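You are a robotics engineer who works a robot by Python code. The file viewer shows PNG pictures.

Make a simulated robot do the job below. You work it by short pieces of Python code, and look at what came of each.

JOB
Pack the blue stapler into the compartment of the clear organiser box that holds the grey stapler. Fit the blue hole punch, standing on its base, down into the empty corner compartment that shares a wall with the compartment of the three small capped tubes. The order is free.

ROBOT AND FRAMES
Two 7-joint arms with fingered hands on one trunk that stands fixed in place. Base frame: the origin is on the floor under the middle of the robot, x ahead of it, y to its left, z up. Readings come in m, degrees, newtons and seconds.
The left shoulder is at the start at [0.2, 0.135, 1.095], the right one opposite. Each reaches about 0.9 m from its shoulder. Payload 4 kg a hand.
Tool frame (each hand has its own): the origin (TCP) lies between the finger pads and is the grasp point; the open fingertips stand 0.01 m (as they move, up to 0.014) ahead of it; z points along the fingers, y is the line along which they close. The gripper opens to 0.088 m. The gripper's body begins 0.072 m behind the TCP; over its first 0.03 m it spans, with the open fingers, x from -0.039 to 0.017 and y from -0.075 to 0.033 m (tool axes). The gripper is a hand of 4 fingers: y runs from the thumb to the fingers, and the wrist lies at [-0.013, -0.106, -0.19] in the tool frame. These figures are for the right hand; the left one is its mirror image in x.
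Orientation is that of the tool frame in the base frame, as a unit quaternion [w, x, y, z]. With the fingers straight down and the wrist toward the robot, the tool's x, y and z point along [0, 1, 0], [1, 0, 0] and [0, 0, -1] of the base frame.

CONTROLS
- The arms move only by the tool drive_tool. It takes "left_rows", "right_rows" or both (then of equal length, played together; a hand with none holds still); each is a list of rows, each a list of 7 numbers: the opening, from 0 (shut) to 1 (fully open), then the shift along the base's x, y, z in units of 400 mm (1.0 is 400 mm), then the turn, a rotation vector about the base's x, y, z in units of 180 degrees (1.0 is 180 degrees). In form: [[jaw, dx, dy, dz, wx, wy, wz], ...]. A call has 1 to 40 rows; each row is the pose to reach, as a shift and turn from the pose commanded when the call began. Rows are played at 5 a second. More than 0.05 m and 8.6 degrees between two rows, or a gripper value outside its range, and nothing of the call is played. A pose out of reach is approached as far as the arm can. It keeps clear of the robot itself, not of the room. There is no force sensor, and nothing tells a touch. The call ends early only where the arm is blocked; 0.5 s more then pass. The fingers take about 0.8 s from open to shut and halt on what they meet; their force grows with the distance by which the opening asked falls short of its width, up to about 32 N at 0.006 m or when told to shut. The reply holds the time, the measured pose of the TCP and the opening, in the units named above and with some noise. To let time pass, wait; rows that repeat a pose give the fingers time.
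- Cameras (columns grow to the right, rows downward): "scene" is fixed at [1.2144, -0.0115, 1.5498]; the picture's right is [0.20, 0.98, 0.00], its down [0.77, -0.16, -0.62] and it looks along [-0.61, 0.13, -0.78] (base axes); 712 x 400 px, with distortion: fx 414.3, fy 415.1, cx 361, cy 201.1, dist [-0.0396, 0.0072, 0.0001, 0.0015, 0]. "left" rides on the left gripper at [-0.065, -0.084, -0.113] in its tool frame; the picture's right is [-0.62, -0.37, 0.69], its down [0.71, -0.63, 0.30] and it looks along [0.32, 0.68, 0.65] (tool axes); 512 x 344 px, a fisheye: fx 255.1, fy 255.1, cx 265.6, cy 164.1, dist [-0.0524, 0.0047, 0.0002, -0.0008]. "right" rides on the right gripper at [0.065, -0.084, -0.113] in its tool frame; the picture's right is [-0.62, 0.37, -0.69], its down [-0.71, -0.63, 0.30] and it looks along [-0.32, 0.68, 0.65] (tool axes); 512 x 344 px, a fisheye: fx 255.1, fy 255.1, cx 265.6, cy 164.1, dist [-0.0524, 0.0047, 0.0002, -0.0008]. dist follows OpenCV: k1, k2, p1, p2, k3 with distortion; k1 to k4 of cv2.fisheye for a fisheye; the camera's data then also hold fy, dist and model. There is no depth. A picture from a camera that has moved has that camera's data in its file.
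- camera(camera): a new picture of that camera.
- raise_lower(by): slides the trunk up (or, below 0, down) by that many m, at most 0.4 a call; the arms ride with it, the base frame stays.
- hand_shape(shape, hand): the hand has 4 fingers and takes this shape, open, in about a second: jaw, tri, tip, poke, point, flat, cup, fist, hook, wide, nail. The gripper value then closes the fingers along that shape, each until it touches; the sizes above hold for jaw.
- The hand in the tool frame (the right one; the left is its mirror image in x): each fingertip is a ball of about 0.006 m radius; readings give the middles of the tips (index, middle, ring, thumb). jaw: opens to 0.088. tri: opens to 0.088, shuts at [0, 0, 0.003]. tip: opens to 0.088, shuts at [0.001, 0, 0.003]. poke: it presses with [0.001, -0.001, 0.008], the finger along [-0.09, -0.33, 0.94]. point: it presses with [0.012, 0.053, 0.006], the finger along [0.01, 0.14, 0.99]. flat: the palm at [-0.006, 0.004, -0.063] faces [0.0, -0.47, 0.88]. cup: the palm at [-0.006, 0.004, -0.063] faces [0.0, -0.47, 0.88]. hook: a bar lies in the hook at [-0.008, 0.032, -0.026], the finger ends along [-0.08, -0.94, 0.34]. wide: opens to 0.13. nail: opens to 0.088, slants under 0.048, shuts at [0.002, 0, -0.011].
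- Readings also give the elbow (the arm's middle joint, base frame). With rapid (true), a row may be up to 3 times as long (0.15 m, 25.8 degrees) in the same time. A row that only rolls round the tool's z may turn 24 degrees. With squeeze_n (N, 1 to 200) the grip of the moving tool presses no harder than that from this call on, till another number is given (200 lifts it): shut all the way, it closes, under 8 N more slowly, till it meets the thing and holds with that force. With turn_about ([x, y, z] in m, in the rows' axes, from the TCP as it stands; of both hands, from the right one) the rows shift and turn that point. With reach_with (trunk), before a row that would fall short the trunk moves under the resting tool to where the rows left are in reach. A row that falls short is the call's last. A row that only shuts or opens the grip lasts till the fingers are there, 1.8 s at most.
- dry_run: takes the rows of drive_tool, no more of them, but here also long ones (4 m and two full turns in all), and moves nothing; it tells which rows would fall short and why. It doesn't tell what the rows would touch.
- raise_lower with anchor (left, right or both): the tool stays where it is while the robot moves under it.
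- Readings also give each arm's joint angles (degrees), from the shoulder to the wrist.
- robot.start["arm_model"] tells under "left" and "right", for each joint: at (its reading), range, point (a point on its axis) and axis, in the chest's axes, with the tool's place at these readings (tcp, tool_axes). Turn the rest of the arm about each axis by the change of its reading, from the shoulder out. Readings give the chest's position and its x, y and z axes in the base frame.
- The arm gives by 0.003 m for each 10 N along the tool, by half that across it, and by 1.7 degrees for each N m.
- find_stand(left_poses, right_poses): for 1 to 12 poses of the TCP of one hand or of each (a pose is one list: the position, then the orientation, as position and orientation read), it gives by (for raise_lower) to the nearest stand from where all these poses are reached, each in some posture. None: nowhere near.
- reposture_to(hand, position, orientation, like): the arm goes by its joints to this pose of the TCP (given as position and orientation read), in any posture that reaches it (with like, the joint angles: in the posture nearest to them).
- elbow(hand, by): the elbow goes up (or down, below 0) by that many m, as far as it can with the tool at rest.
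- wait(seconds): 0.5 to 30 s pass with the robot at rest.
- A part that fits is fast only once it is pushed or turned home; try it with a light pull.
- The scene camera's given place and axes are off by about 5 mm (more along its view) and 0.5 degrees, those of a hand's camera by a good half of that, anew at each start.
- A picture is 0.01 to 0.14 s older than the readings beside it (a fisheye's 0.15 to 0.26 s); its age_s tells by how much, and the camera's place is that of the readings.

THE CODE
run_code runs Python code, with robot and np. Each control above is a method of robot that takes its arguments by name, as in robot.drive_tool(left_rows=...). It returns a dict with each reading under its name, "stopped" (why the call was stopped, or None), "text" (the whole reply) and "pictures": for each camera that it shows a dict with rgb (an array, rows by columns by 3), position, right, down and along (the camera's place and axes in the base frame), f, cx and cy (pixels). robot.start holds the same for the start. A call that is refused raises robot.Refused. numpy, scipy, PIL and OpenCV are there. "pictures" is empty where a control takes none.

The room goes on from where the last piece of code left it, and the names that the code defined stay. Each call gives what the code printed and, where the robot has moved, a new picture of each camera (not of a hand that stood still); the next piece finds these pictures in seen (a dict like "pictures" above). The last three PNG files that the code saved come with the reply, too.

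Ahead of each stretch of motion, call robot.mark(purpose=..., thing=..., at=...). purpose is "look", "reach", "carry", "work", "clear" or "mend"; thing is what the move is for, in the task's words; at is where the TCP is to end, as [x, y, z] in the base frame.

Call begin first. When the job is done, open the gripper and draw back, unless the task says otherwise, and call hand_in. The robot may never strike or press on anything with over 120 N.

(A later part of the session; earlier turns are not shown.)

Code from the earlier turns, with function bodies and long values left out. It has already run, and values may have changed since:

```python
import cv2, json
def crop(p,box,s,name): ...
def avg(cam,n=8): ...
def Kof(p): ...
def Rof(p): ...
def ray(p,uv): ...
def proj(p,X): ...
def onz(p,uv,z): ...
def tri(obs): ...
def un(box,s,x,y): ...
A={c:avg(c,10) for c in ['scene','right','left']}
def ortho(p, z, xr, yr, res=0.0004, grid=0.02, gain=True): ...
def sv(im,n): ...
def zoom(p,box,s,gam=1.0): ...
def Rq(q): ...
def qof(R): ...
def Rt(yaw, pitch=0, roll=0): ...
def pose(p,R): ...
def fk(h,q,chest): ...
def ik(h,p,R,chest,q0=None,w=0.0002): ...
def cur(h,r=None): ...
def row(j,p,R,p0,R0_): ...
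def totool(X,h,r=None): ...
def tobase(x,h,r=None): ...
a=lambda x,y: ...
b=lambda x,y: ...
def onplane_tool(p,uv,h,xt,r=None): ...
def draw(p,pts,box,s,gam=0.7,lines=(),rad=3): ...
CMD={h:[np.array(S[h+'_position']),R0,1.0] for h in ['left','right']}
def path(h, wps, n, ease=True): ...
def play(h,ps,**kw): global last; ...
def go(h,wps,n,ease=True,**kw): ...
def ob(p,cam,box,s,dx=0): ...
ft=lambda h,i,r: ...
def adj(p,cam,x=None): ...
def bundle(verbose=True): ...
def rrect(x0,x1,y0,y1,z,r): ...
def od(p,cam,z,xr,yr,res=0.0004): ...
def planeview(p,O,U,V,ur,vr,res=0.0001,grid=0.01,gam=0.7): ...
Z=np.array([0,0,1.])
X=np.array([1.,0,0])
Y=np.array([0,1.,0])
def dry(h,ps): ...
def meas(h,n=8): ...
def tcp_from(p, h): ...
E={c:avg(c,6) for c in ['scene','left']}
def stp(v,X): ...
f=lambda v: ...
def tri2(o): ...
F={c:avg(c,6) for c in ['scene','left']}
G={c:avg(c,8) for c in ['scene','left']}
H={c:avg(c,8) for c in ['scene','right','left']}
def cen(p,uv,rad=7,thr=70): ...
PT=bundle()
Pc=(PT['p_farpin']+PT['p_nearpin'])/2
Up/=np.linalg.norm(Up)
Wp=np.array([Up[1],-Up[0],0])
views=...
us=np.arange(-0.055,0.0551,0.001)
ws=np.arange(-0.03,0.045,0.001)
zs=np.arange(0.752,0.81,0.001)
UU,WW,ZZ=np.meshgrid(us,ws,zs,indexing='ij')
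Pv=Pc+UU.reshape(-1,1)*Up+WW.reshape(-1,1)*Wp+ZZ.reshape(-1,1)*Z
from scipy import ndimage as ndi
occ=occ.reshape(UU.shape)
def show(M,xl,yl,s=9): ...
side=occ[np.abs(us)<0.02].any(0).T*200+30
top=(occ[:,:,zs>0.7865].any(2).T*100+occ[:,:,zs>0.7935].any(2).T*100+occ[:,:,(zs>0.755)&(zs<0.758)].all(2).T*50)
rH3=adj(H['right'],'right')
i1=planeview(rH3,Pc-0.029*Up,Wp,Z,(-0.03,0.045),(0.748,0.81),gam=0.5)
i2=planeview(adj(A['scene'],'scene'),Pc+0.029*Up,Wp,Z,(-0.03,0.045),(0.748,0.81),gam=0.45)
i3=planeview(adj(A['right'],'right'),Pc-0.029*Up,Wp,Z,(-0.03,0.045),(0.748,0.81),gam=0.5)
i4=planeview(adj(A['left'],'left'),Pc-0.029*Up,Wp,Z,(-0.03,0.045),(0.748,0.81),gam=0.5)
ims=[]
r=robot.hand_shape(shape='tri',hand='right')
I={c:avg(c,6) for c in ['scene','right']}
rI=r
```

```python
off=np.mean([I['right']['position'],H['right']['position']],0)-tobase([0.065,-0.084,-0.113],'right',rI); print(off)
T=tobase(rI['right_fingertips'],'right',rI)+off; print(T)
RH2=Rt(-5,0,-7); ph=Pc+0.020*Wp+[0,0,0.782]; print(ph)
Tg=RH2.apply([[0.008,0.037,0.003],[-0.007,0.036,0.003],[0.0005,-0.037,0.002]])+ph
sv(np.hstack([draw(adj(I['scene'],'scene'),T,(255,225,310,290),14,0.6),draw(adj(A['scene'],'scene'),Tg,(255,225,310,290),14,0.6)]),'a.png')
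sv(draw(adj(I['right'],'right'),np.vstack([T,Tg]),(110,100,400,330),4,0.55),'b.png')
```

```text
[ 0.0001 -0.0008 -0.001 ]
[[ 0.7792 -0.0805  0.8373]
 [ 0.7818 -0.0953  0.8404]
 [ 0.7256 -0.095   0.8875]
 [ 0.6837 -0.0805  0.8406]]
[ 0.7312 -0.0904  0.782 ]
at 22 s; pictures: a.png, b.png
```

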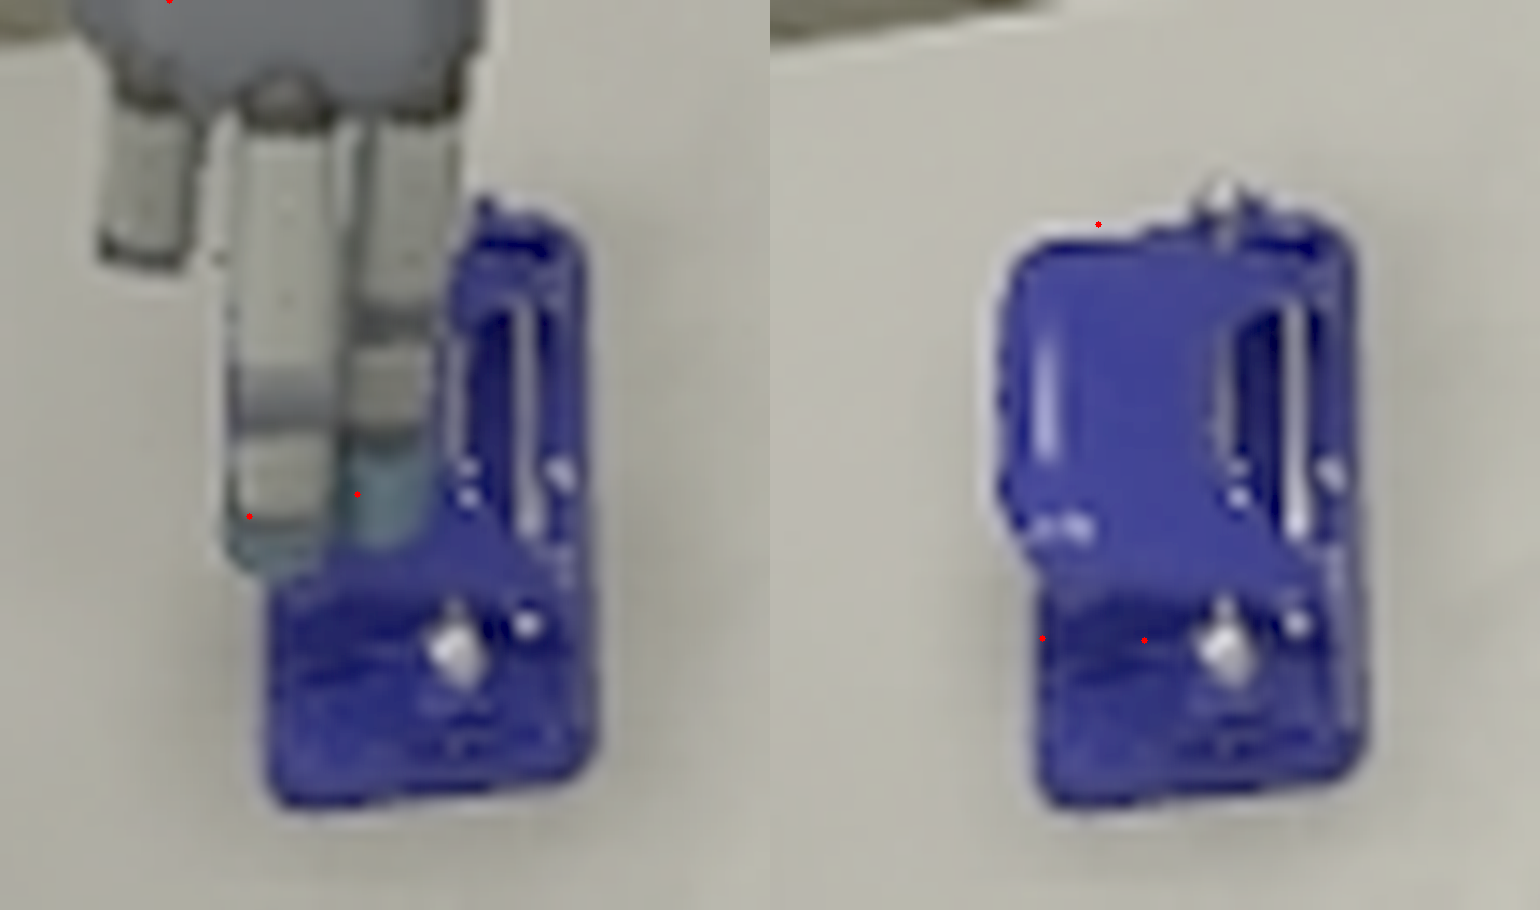

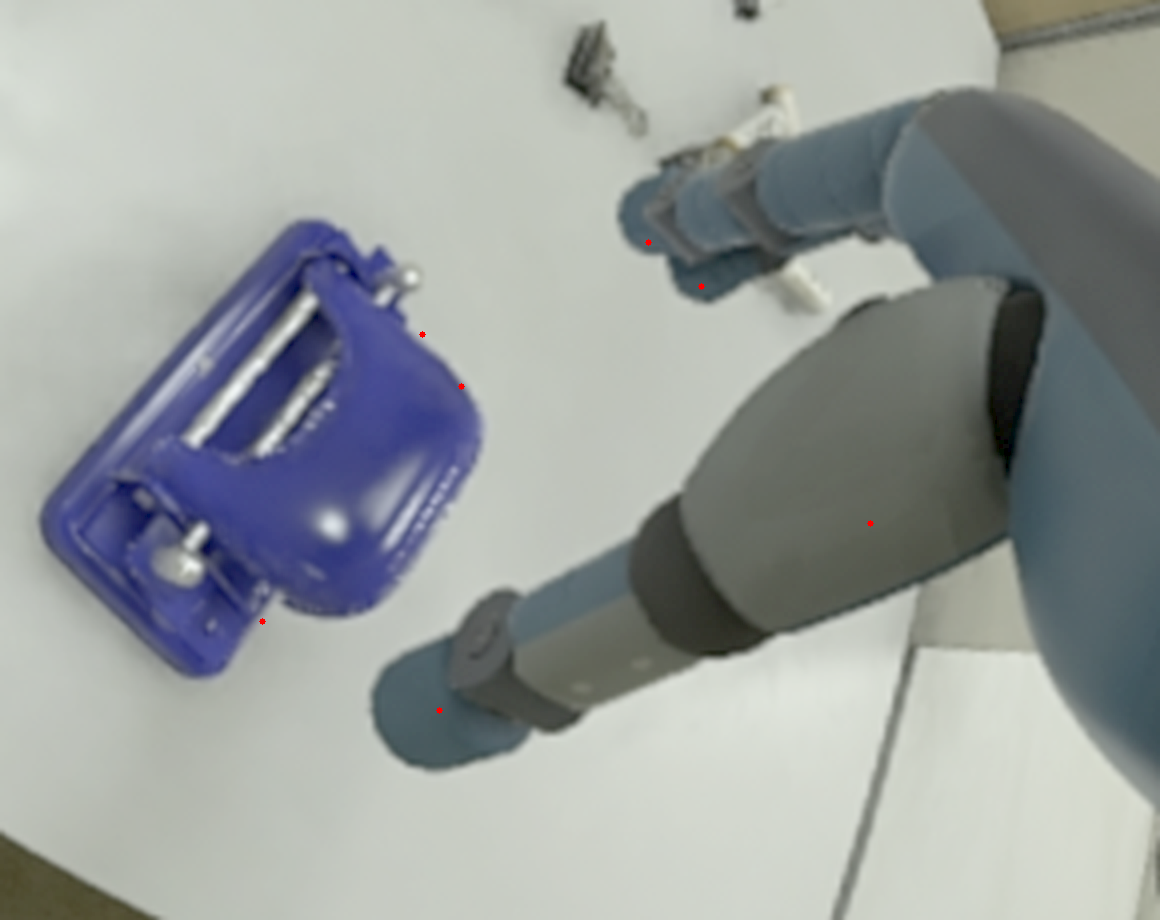

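```python
RH2=Rt(-5,0,-7); ph=np.array([0.7315,-0.0918,0.7805])
ps=path('right',[(ph+[0,0.001,0.022],RH2,0.9),(ph,RH2,0.9)],7)
r=play('right',ps)
J={c:avg(c,6) for c in ['scene','right','left']}; rJ=r
off=J['right']['position']-tobase([0.065,-0.084,-0.113],'right',rJ); print(off,cur('right')[0]+off)
sv(zoom(J['right'],(110,80,400,330),4,0.55),'a.png')
sv(np.hstack([zoom(J['scene'],(255,225,310,290),14,0.6),zoom(A['scene'],(255,225,310,290),14,0.6)]),'b.png')
sv(zoom(J['left'],(285,0,355,50),16,0.55),'c.png')
```

```text
stopped None t 23.8 pos [ 0.7321 -0.0916  0.7824] err [0.0006 0.0002 0.0019] ang [ 0.18  0.01 -0.04] w 0.0782
 tips [[0.0073, 0.0462, 0.0031], [-0.0073, 0.0462, 0.0031], [-0.0207, -0.0063, -0.0463], [0.0001, -0.0463, 0.0023]] q [0.6, 55.1, 11.1, 111.3, 41.2, -29.9, -38.1] chest [0.2012, 0.0002, 1.0942]
[-0.0007 -0.0001  0.0006] [ 0.7314 -0.0917  0.783 ]
at 24 s; pictures: scene, right, a.png, b.png, c.png
```

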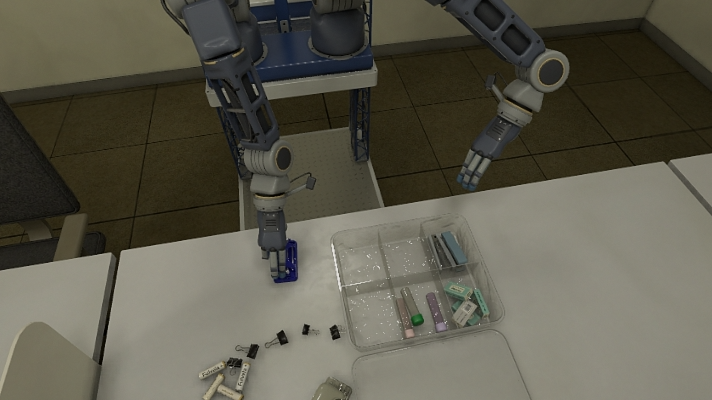

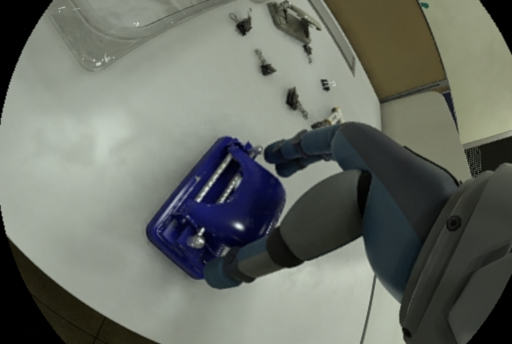

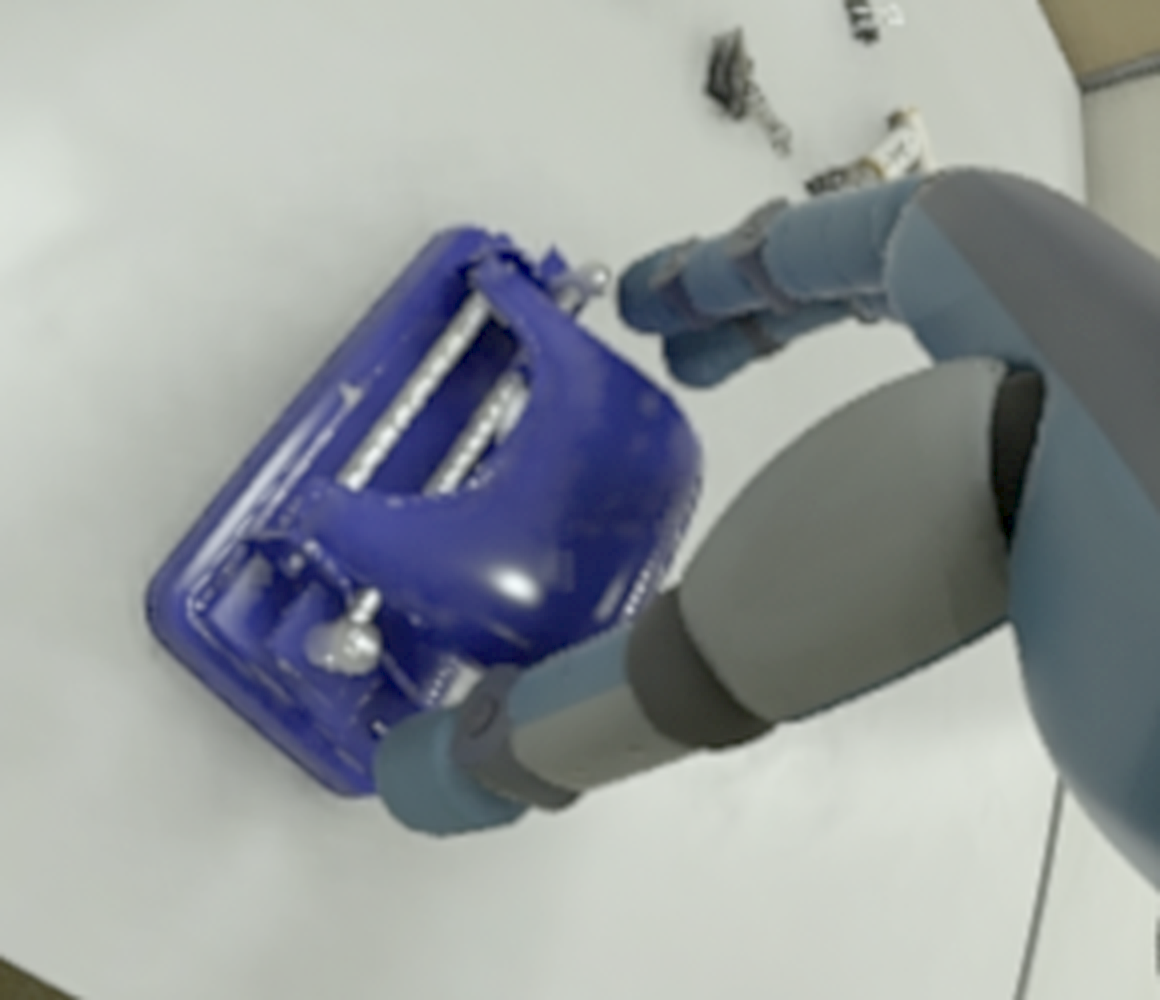

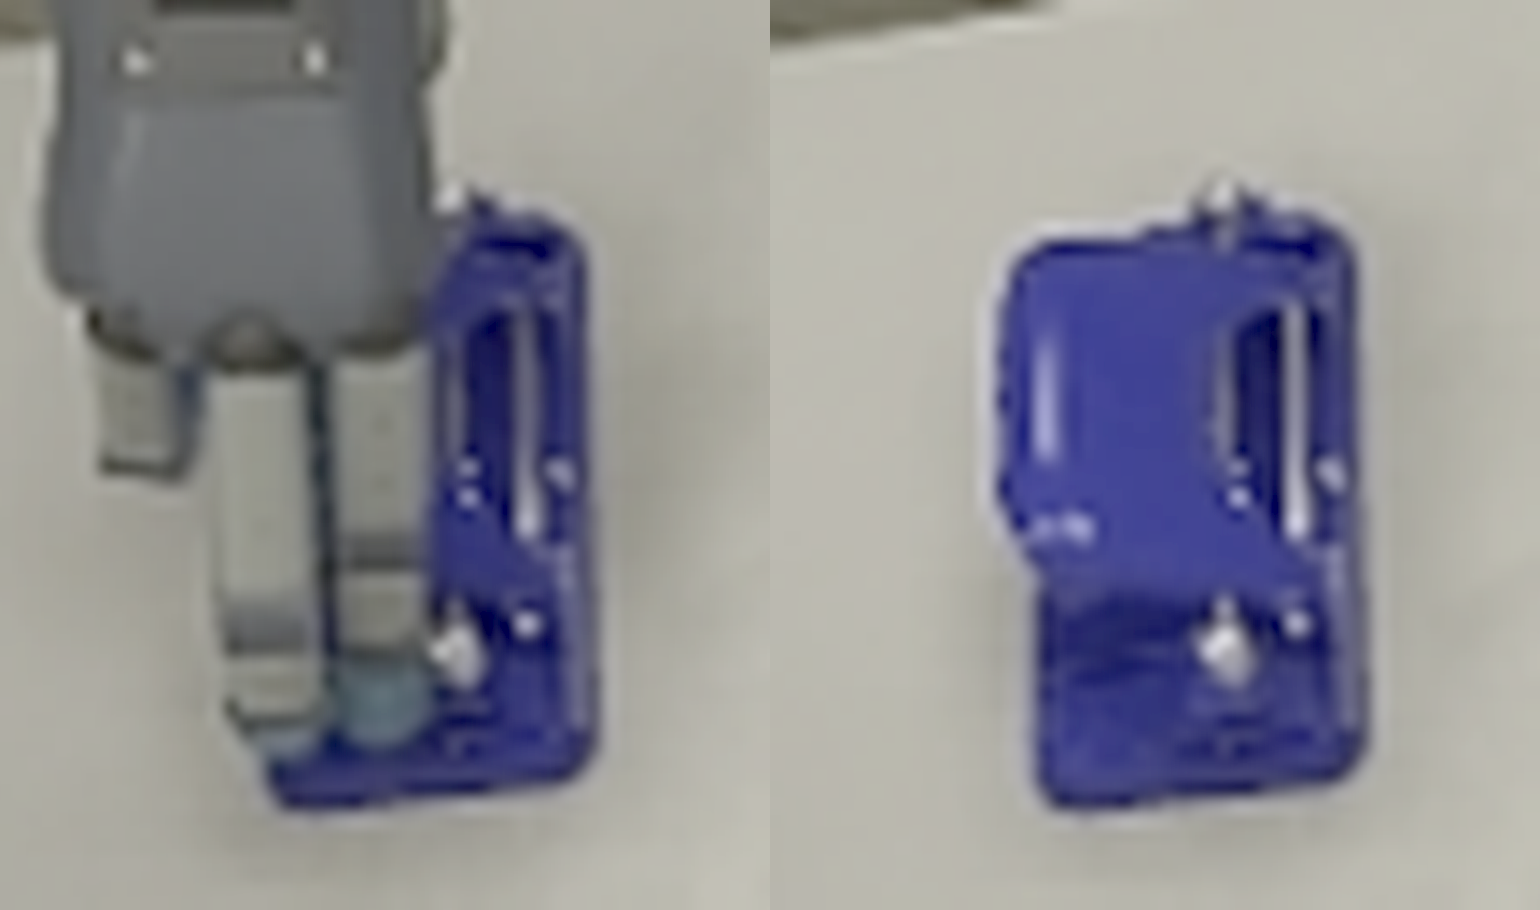

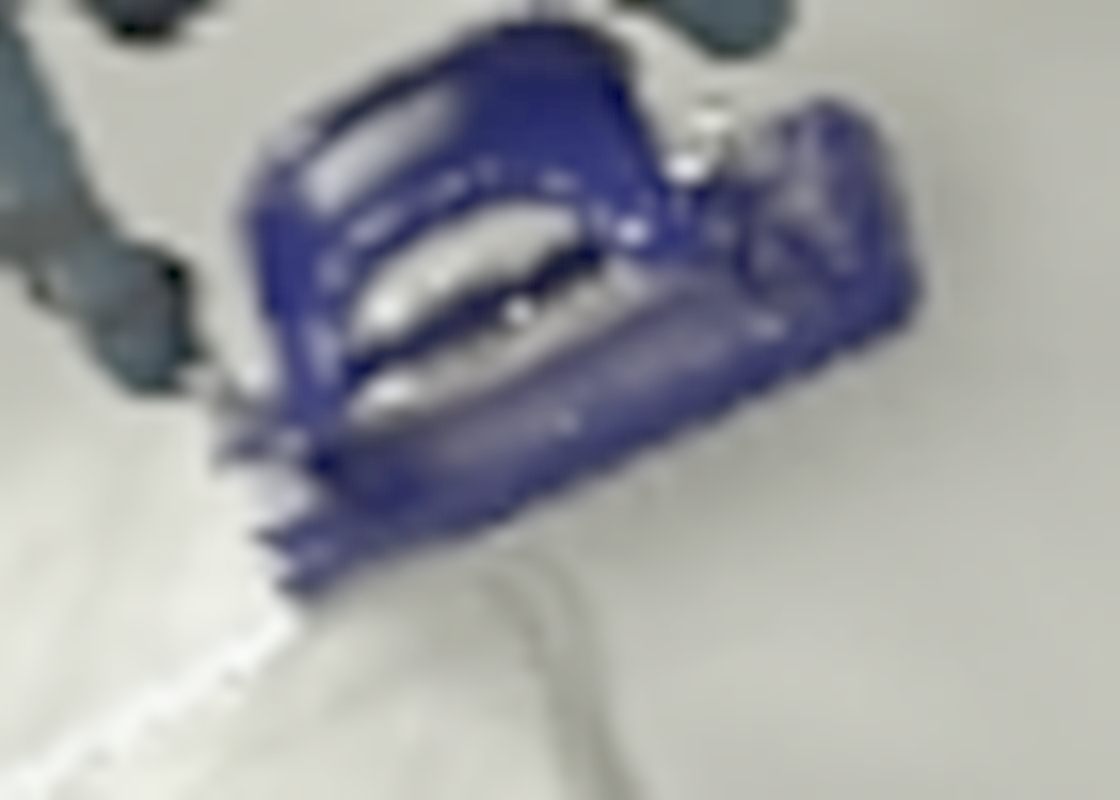

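```python
sJ=ob(J['scene'],'scene',(255,225),14); rJ4=ob(J['right'],'right',(110,80),4); lJ=ob(J['left'],'left',(285,0),16)
def inP(Xx): return np.array([(Xx-Pc)@Up,(Xx-Pc)@Wp,Xx[2]])
for nm,o_ in [('index',[sJ(380,700),rJ4(658,293),lJ(143,338)]),('middle',[sJ(285,712),rJ4(703,347)]),('thumb',[rJ4(440,772),lJ(733,0)]),('farpin',[sJ(455,648),rJ4(595,278),lJ(205,385)]),('nearpin',[sJ(452,200),rJ4(350,650),lJ(712,125)]),
   ('rodn',[rJ4(372,596),lJ(672,165)])]:
    Xx,e=tri2(o_); print(nm,inP(Xx),e)
for x in tobase(rJ['right_fingertips'],'right',rJ)+off: print(inP(x))
i1=planeview(adj(J['right'],'right'),Pc-0.030*Up,Wp,Z,(-0.03,0.045),(0.748,0.81),gam=0.4)
i2=planeview(adj(H['right'],'right'),Pc-0.030*Up,Wp,Z,(-0.03,0.045),(0.748,0.81),gam=0.4)
sv(np.hstack([i1,i2]),'a.png')
```

```text
index [0.0491 0.0111 0.786 ] [array([-0.4, -1. ]), array([3.3, 0.6]), array([0.4, 1.7])]
middle [0.0509 0.0246 0.784 ] [array([-0.1, -0. ]), array([-0.1, -0.1])]
thumb [-0.0504  0.0104  0.7944] [array([ 0.1, -0.2]), array([ 0.1, -0. ])]
farpin [ 0.0409 -0.0002  0.7826] [array([-0.1, -0.5]), array([3. , 0.2]), array([0.6, 1. ])]
nearpin [-0.0395 -0.0002  0.7824] [array([ 0.1, -0.7]), array([ 4.7, -0.2]), array([0.7, 1. ])]
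rodn [-0.0342 -0.0055  0.7855] [array([ 1., -1.]), array([ 0.4, -0. ])]
[0.0465 0.0144 0.779 ]
[0.0464 0.0289 0.7808]
[-0.006   0.0363  0.8314]
[-0.046   0.0214  0.7807]
at 24 s; pictures: a.png
```

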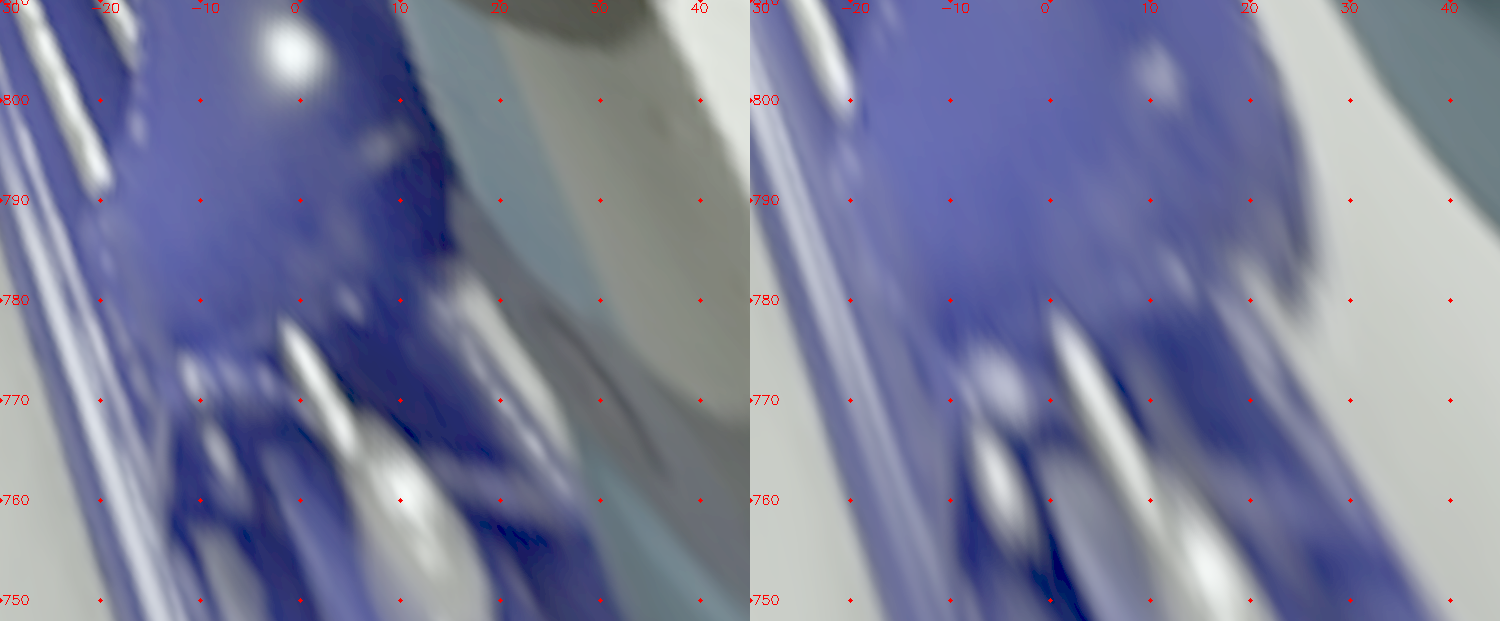

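```python
ph2=ph+[0.0005,-0.0003,-0.0025]
r=play('right',[(ph2,RH2,0.85),(ph2,RH2,0.0)],squeeze_n=16)
K={c:avg(c,6) for c in ['scene','right','left']}; rK=r
sv(zoom(K['right'],(110,80,400,330),4,0.55),'a.png')
sv(np.hstack([zoom(K['scene'],(255,225,310,290),14,0.6),zoom(A['scene'],(255,225,310,290),14,0.6)]),'b.png')
sv(zoom(K['left'],(285,0,355,50),16,0.55),'c.png')
```

```text
stopped None t 25.3 pos [ 0.7313 -0.0925  0.7812] err [-0.0007 -0.0004  0.0032] ang [ 0.17 -0.15 -0.03] w 0.0576
 tips [[0.0072, 0.0355, 0.0032], [-0.0073, 0.0301, 0.0031], [-0.0207, -0.0063, -0.0463], [0.0015, -0.0368, 0.003]] q [0.7, 55.4, 11.2, 111.3, 40.8, -30.2, -37.9] chest [0.2012, 0.0002, 1.0942]
at 25 s; pictures: scene, right, a.png, b.png, c.png
```

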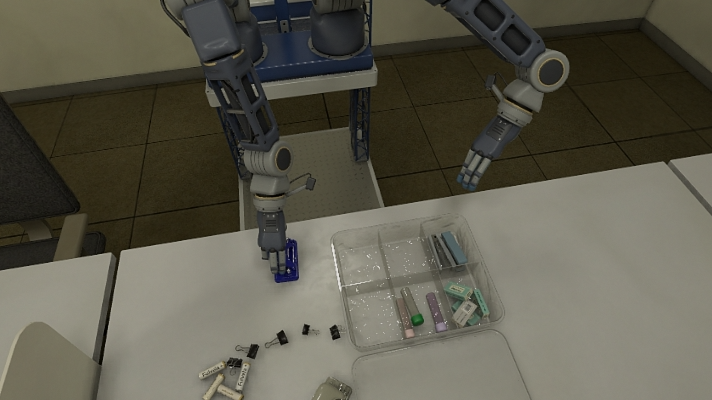

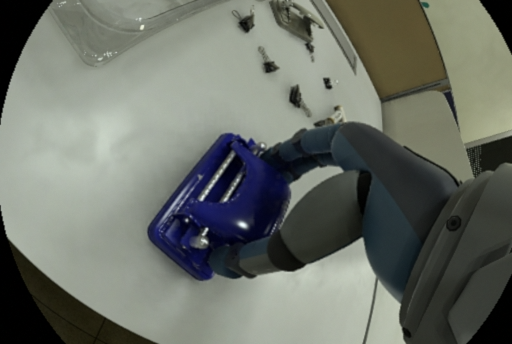

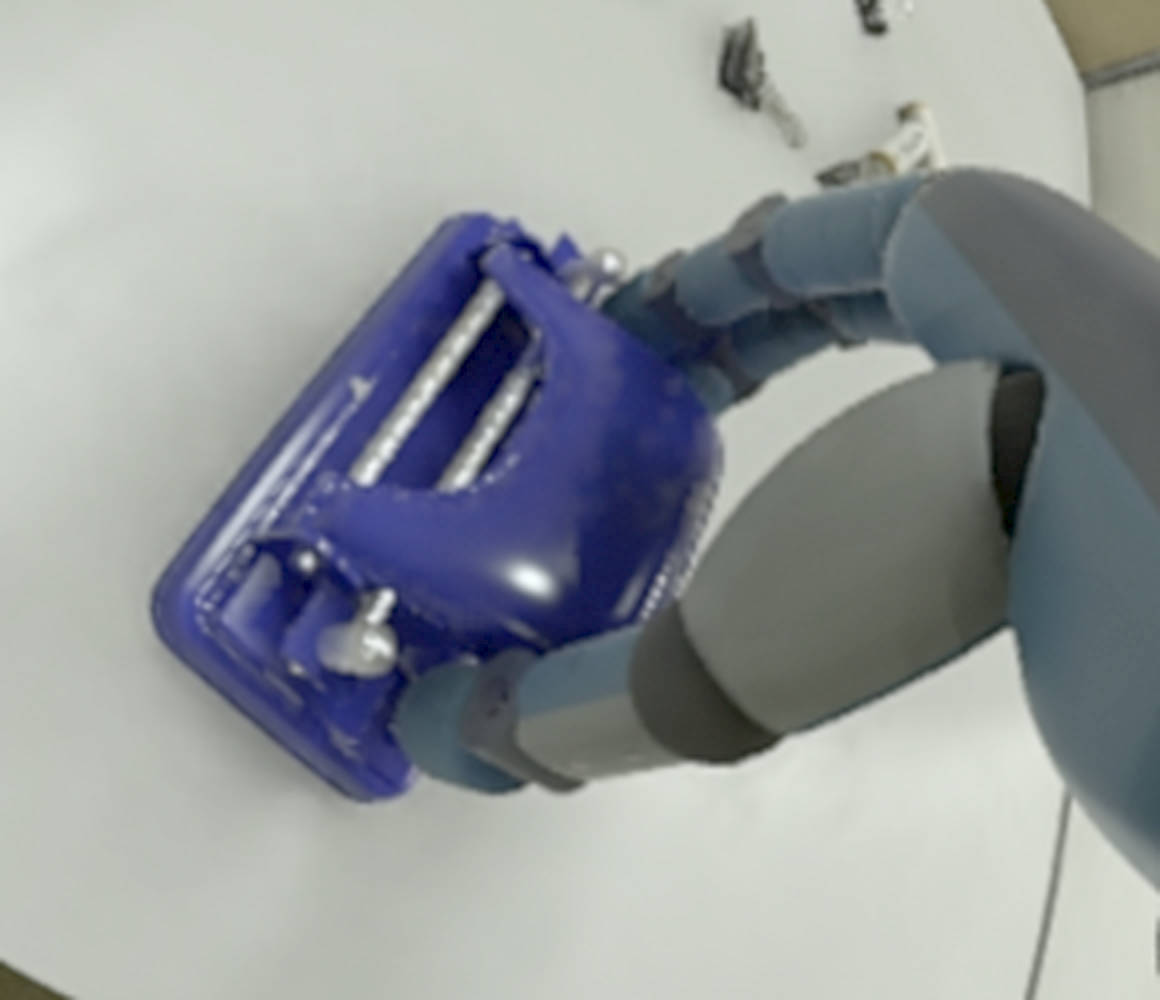

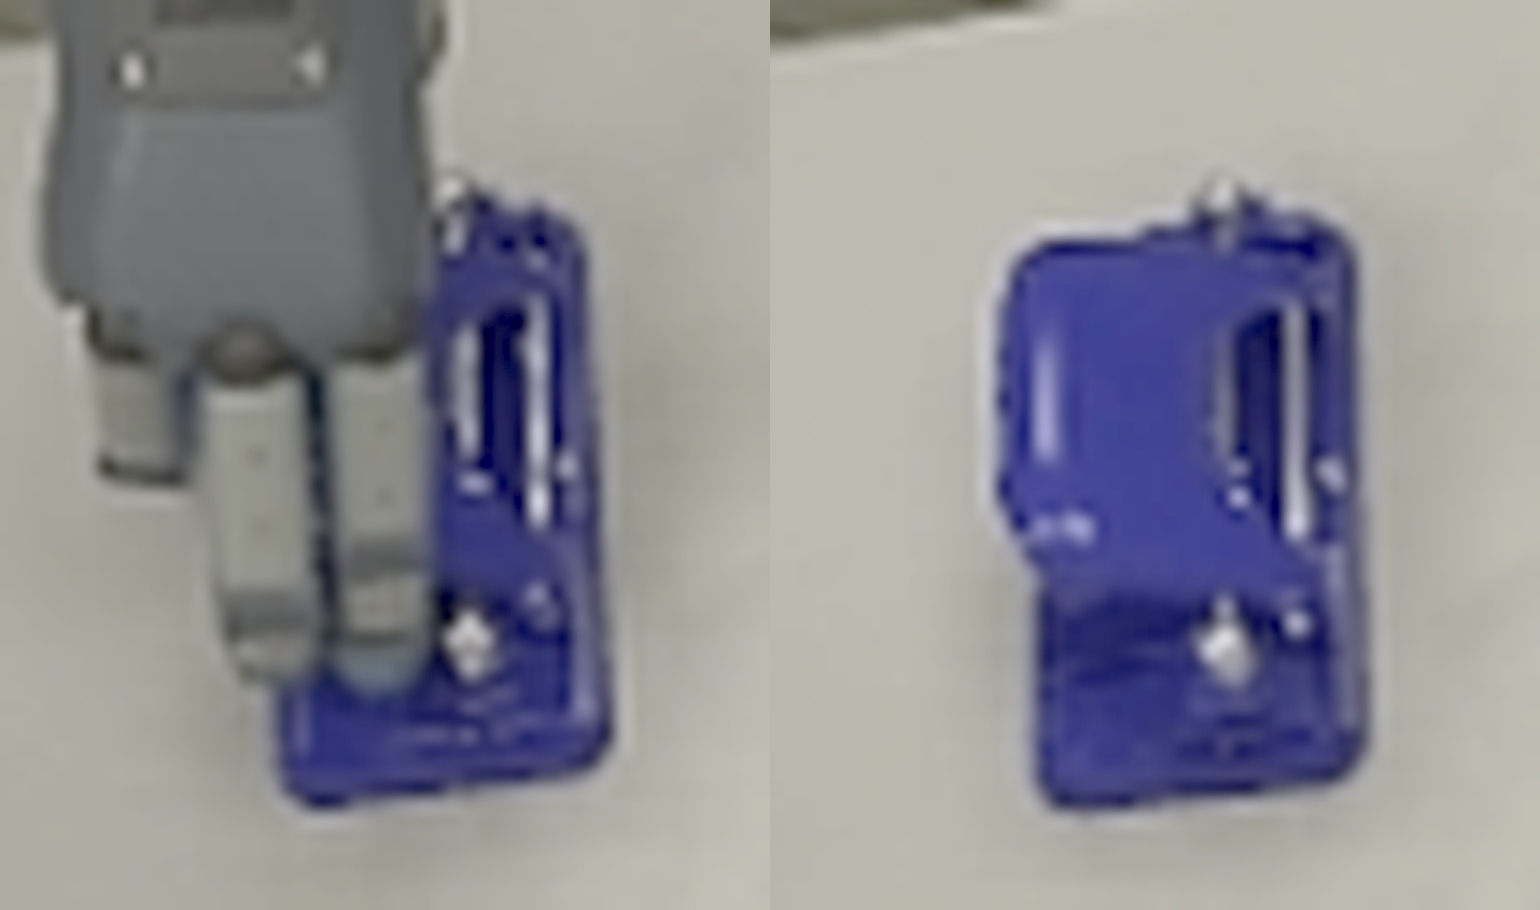

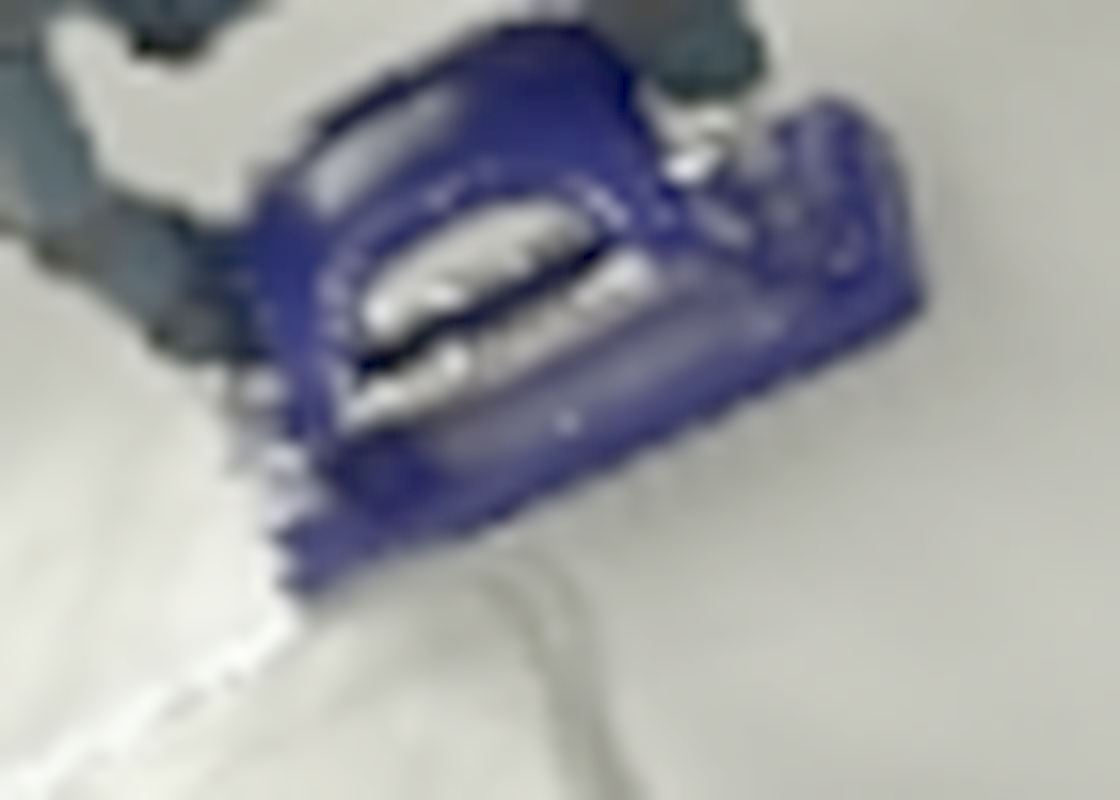

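```python
robot.mark(purpose='carry',thing='blue hole punch',at=[0.902,0.066,0.783])
r=go('right',[(ph2+[0.002,0.002,0.03],RH2,0),(ph2+[0.015,0.014,0.075],RH2,0)],7)
L={c:avg(c,8) for c in ['scene','right','left']}; rL=r
sv(zoom(L['right'],(110,80,400,330),4,0.55),'a.png')
def pv(p,c,z): 
    im=planeview(adj(p,c),[0,0,z],-Y,X,(-0.145,-0.005),(0.83,0.995),0.00025,gam=1.0).astype(float); lo,hi=np.percentile(im,3),np.percentile(im,97)
    return np.clip((im-lo)/(hi-lo)*255,0,255).astype(np.uint8)
sv(np.vstack([np.hstack([pv(L[c],c,z) for c in ['scene','right','left']]) for z in [0.81,0.756]]),'b.png')
sv(zoom(L['scene'],(250,190,420,370),6,0.7),'c.png')
```

```text
stopped None t 27.1 pos [ 0.7457 -0.0774  0.8559] err [-0.0013  0.0007  0.0029] ang [ 0.01 -0.14  0.13] w 0.0462
 tips [[0.0087, 0.0343, 0.0025], [-0.0083, 0.0211, 0.0018], [-0.0212, -0.004, -0.0547], [-0.0003, -0.0323, 0.0027]] q [-6.9, 45.1, 3.8, 110.7, 55.7, -19.9, -47.8] chest [0.2012, 0.0003, 1.0938]
at 27 s; pictures: scene, right, a.png, b.png, c.png
```

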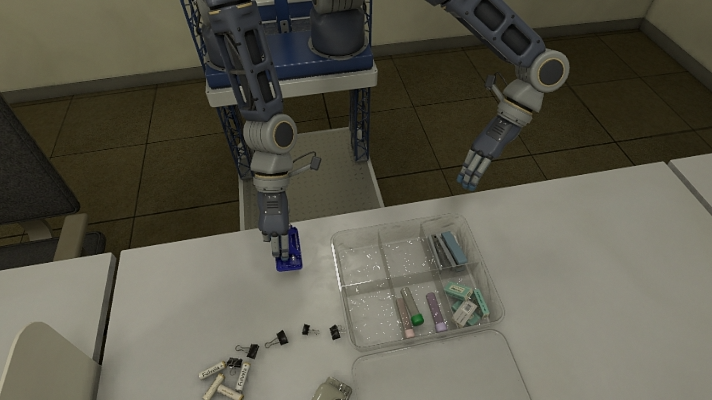

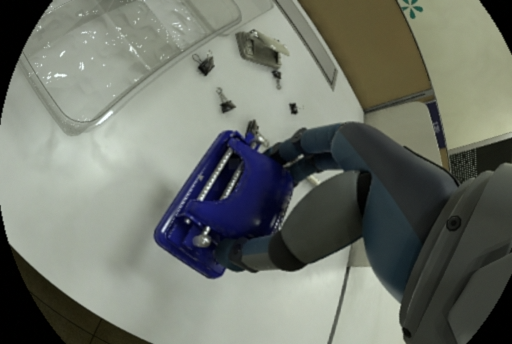

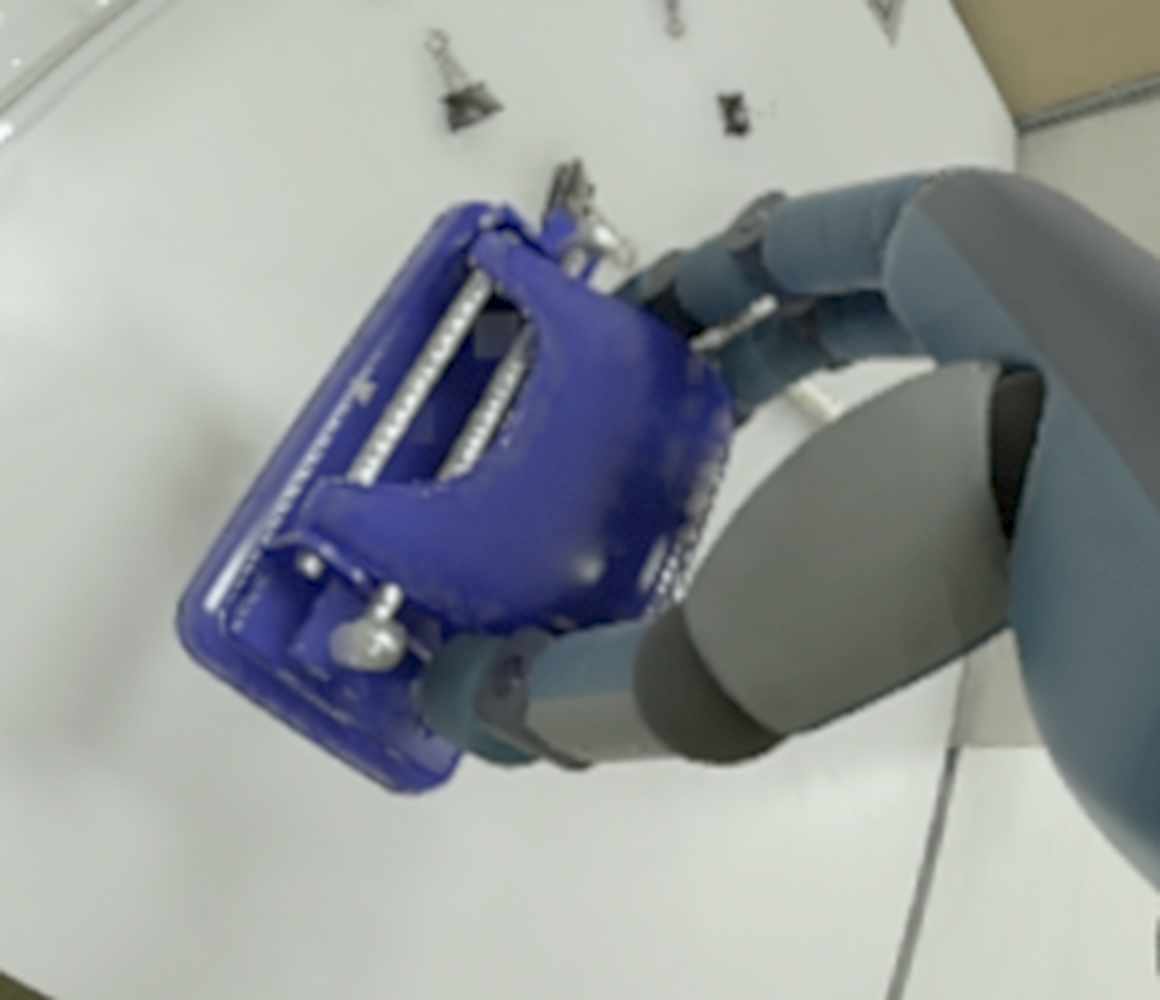

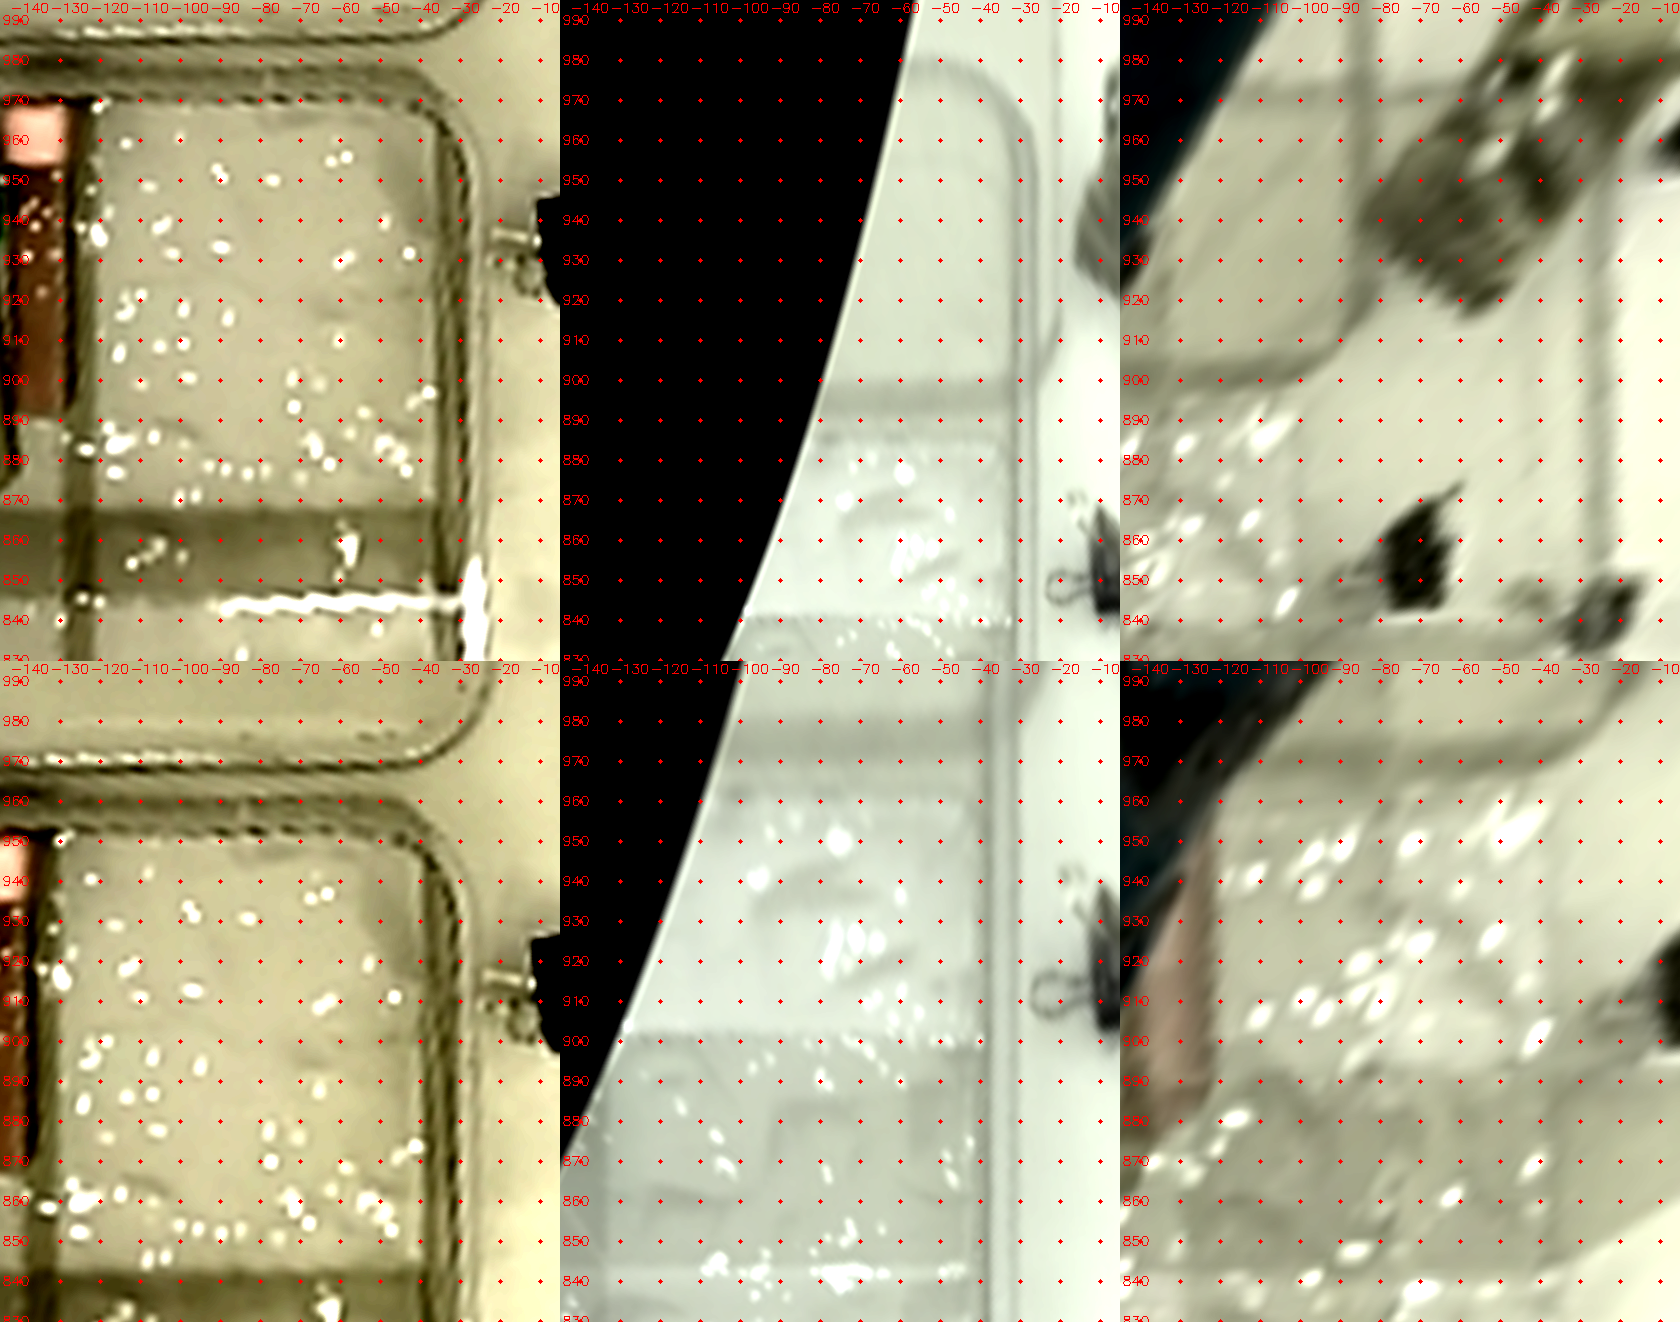

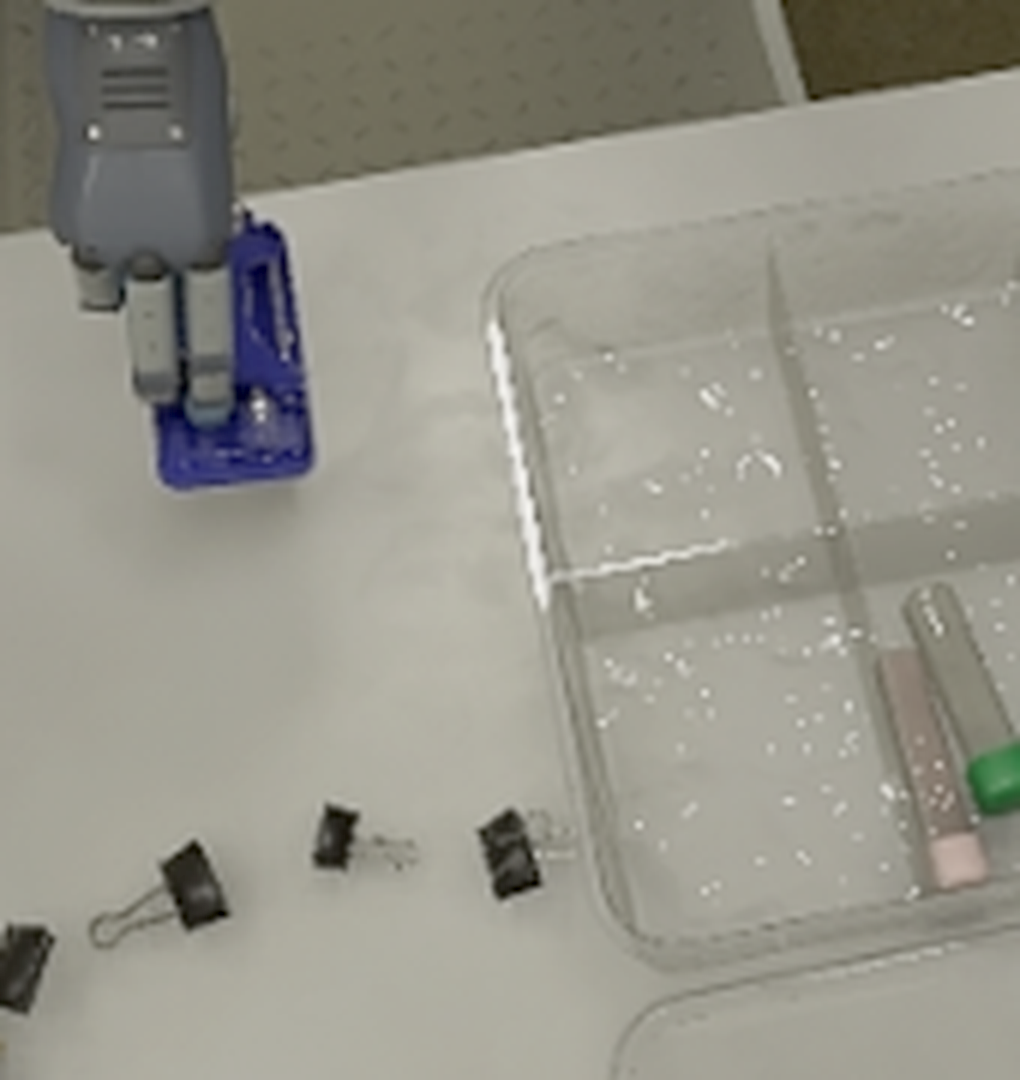

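```python
L2={c:avg(c,6) for c in ['scene','right','left']}
d=np.abs(L2['right']['rgb'].astype(float)-L['right']['rgb']).mean(2); print(d[120:290,150:300].mean(),d[200:300,20:120].mean(), np.abs(r['pictures']['right']['rgb'].astype(float)-L2['right']['rgb']).mean(2)[120:290,150:300].mean() if r.get('pictures') else None)
sv(np.hstack([zoom(L2['right'],(145,120,305,290),6,0.5),zoom(K['right'],(145,120,305,290),6,0.5)]),'a.png')
sv(zoom(L2['scene'],(255,215,315,280),14,0.5),'b.png')
sv(zoom(L2['left'],(240,0,350,60),12,0.55),'c.png')
```

```text
2.4889150326797385 3.978700000000001 None
at 27 s; pictures: a.png, b.png, c.png
```

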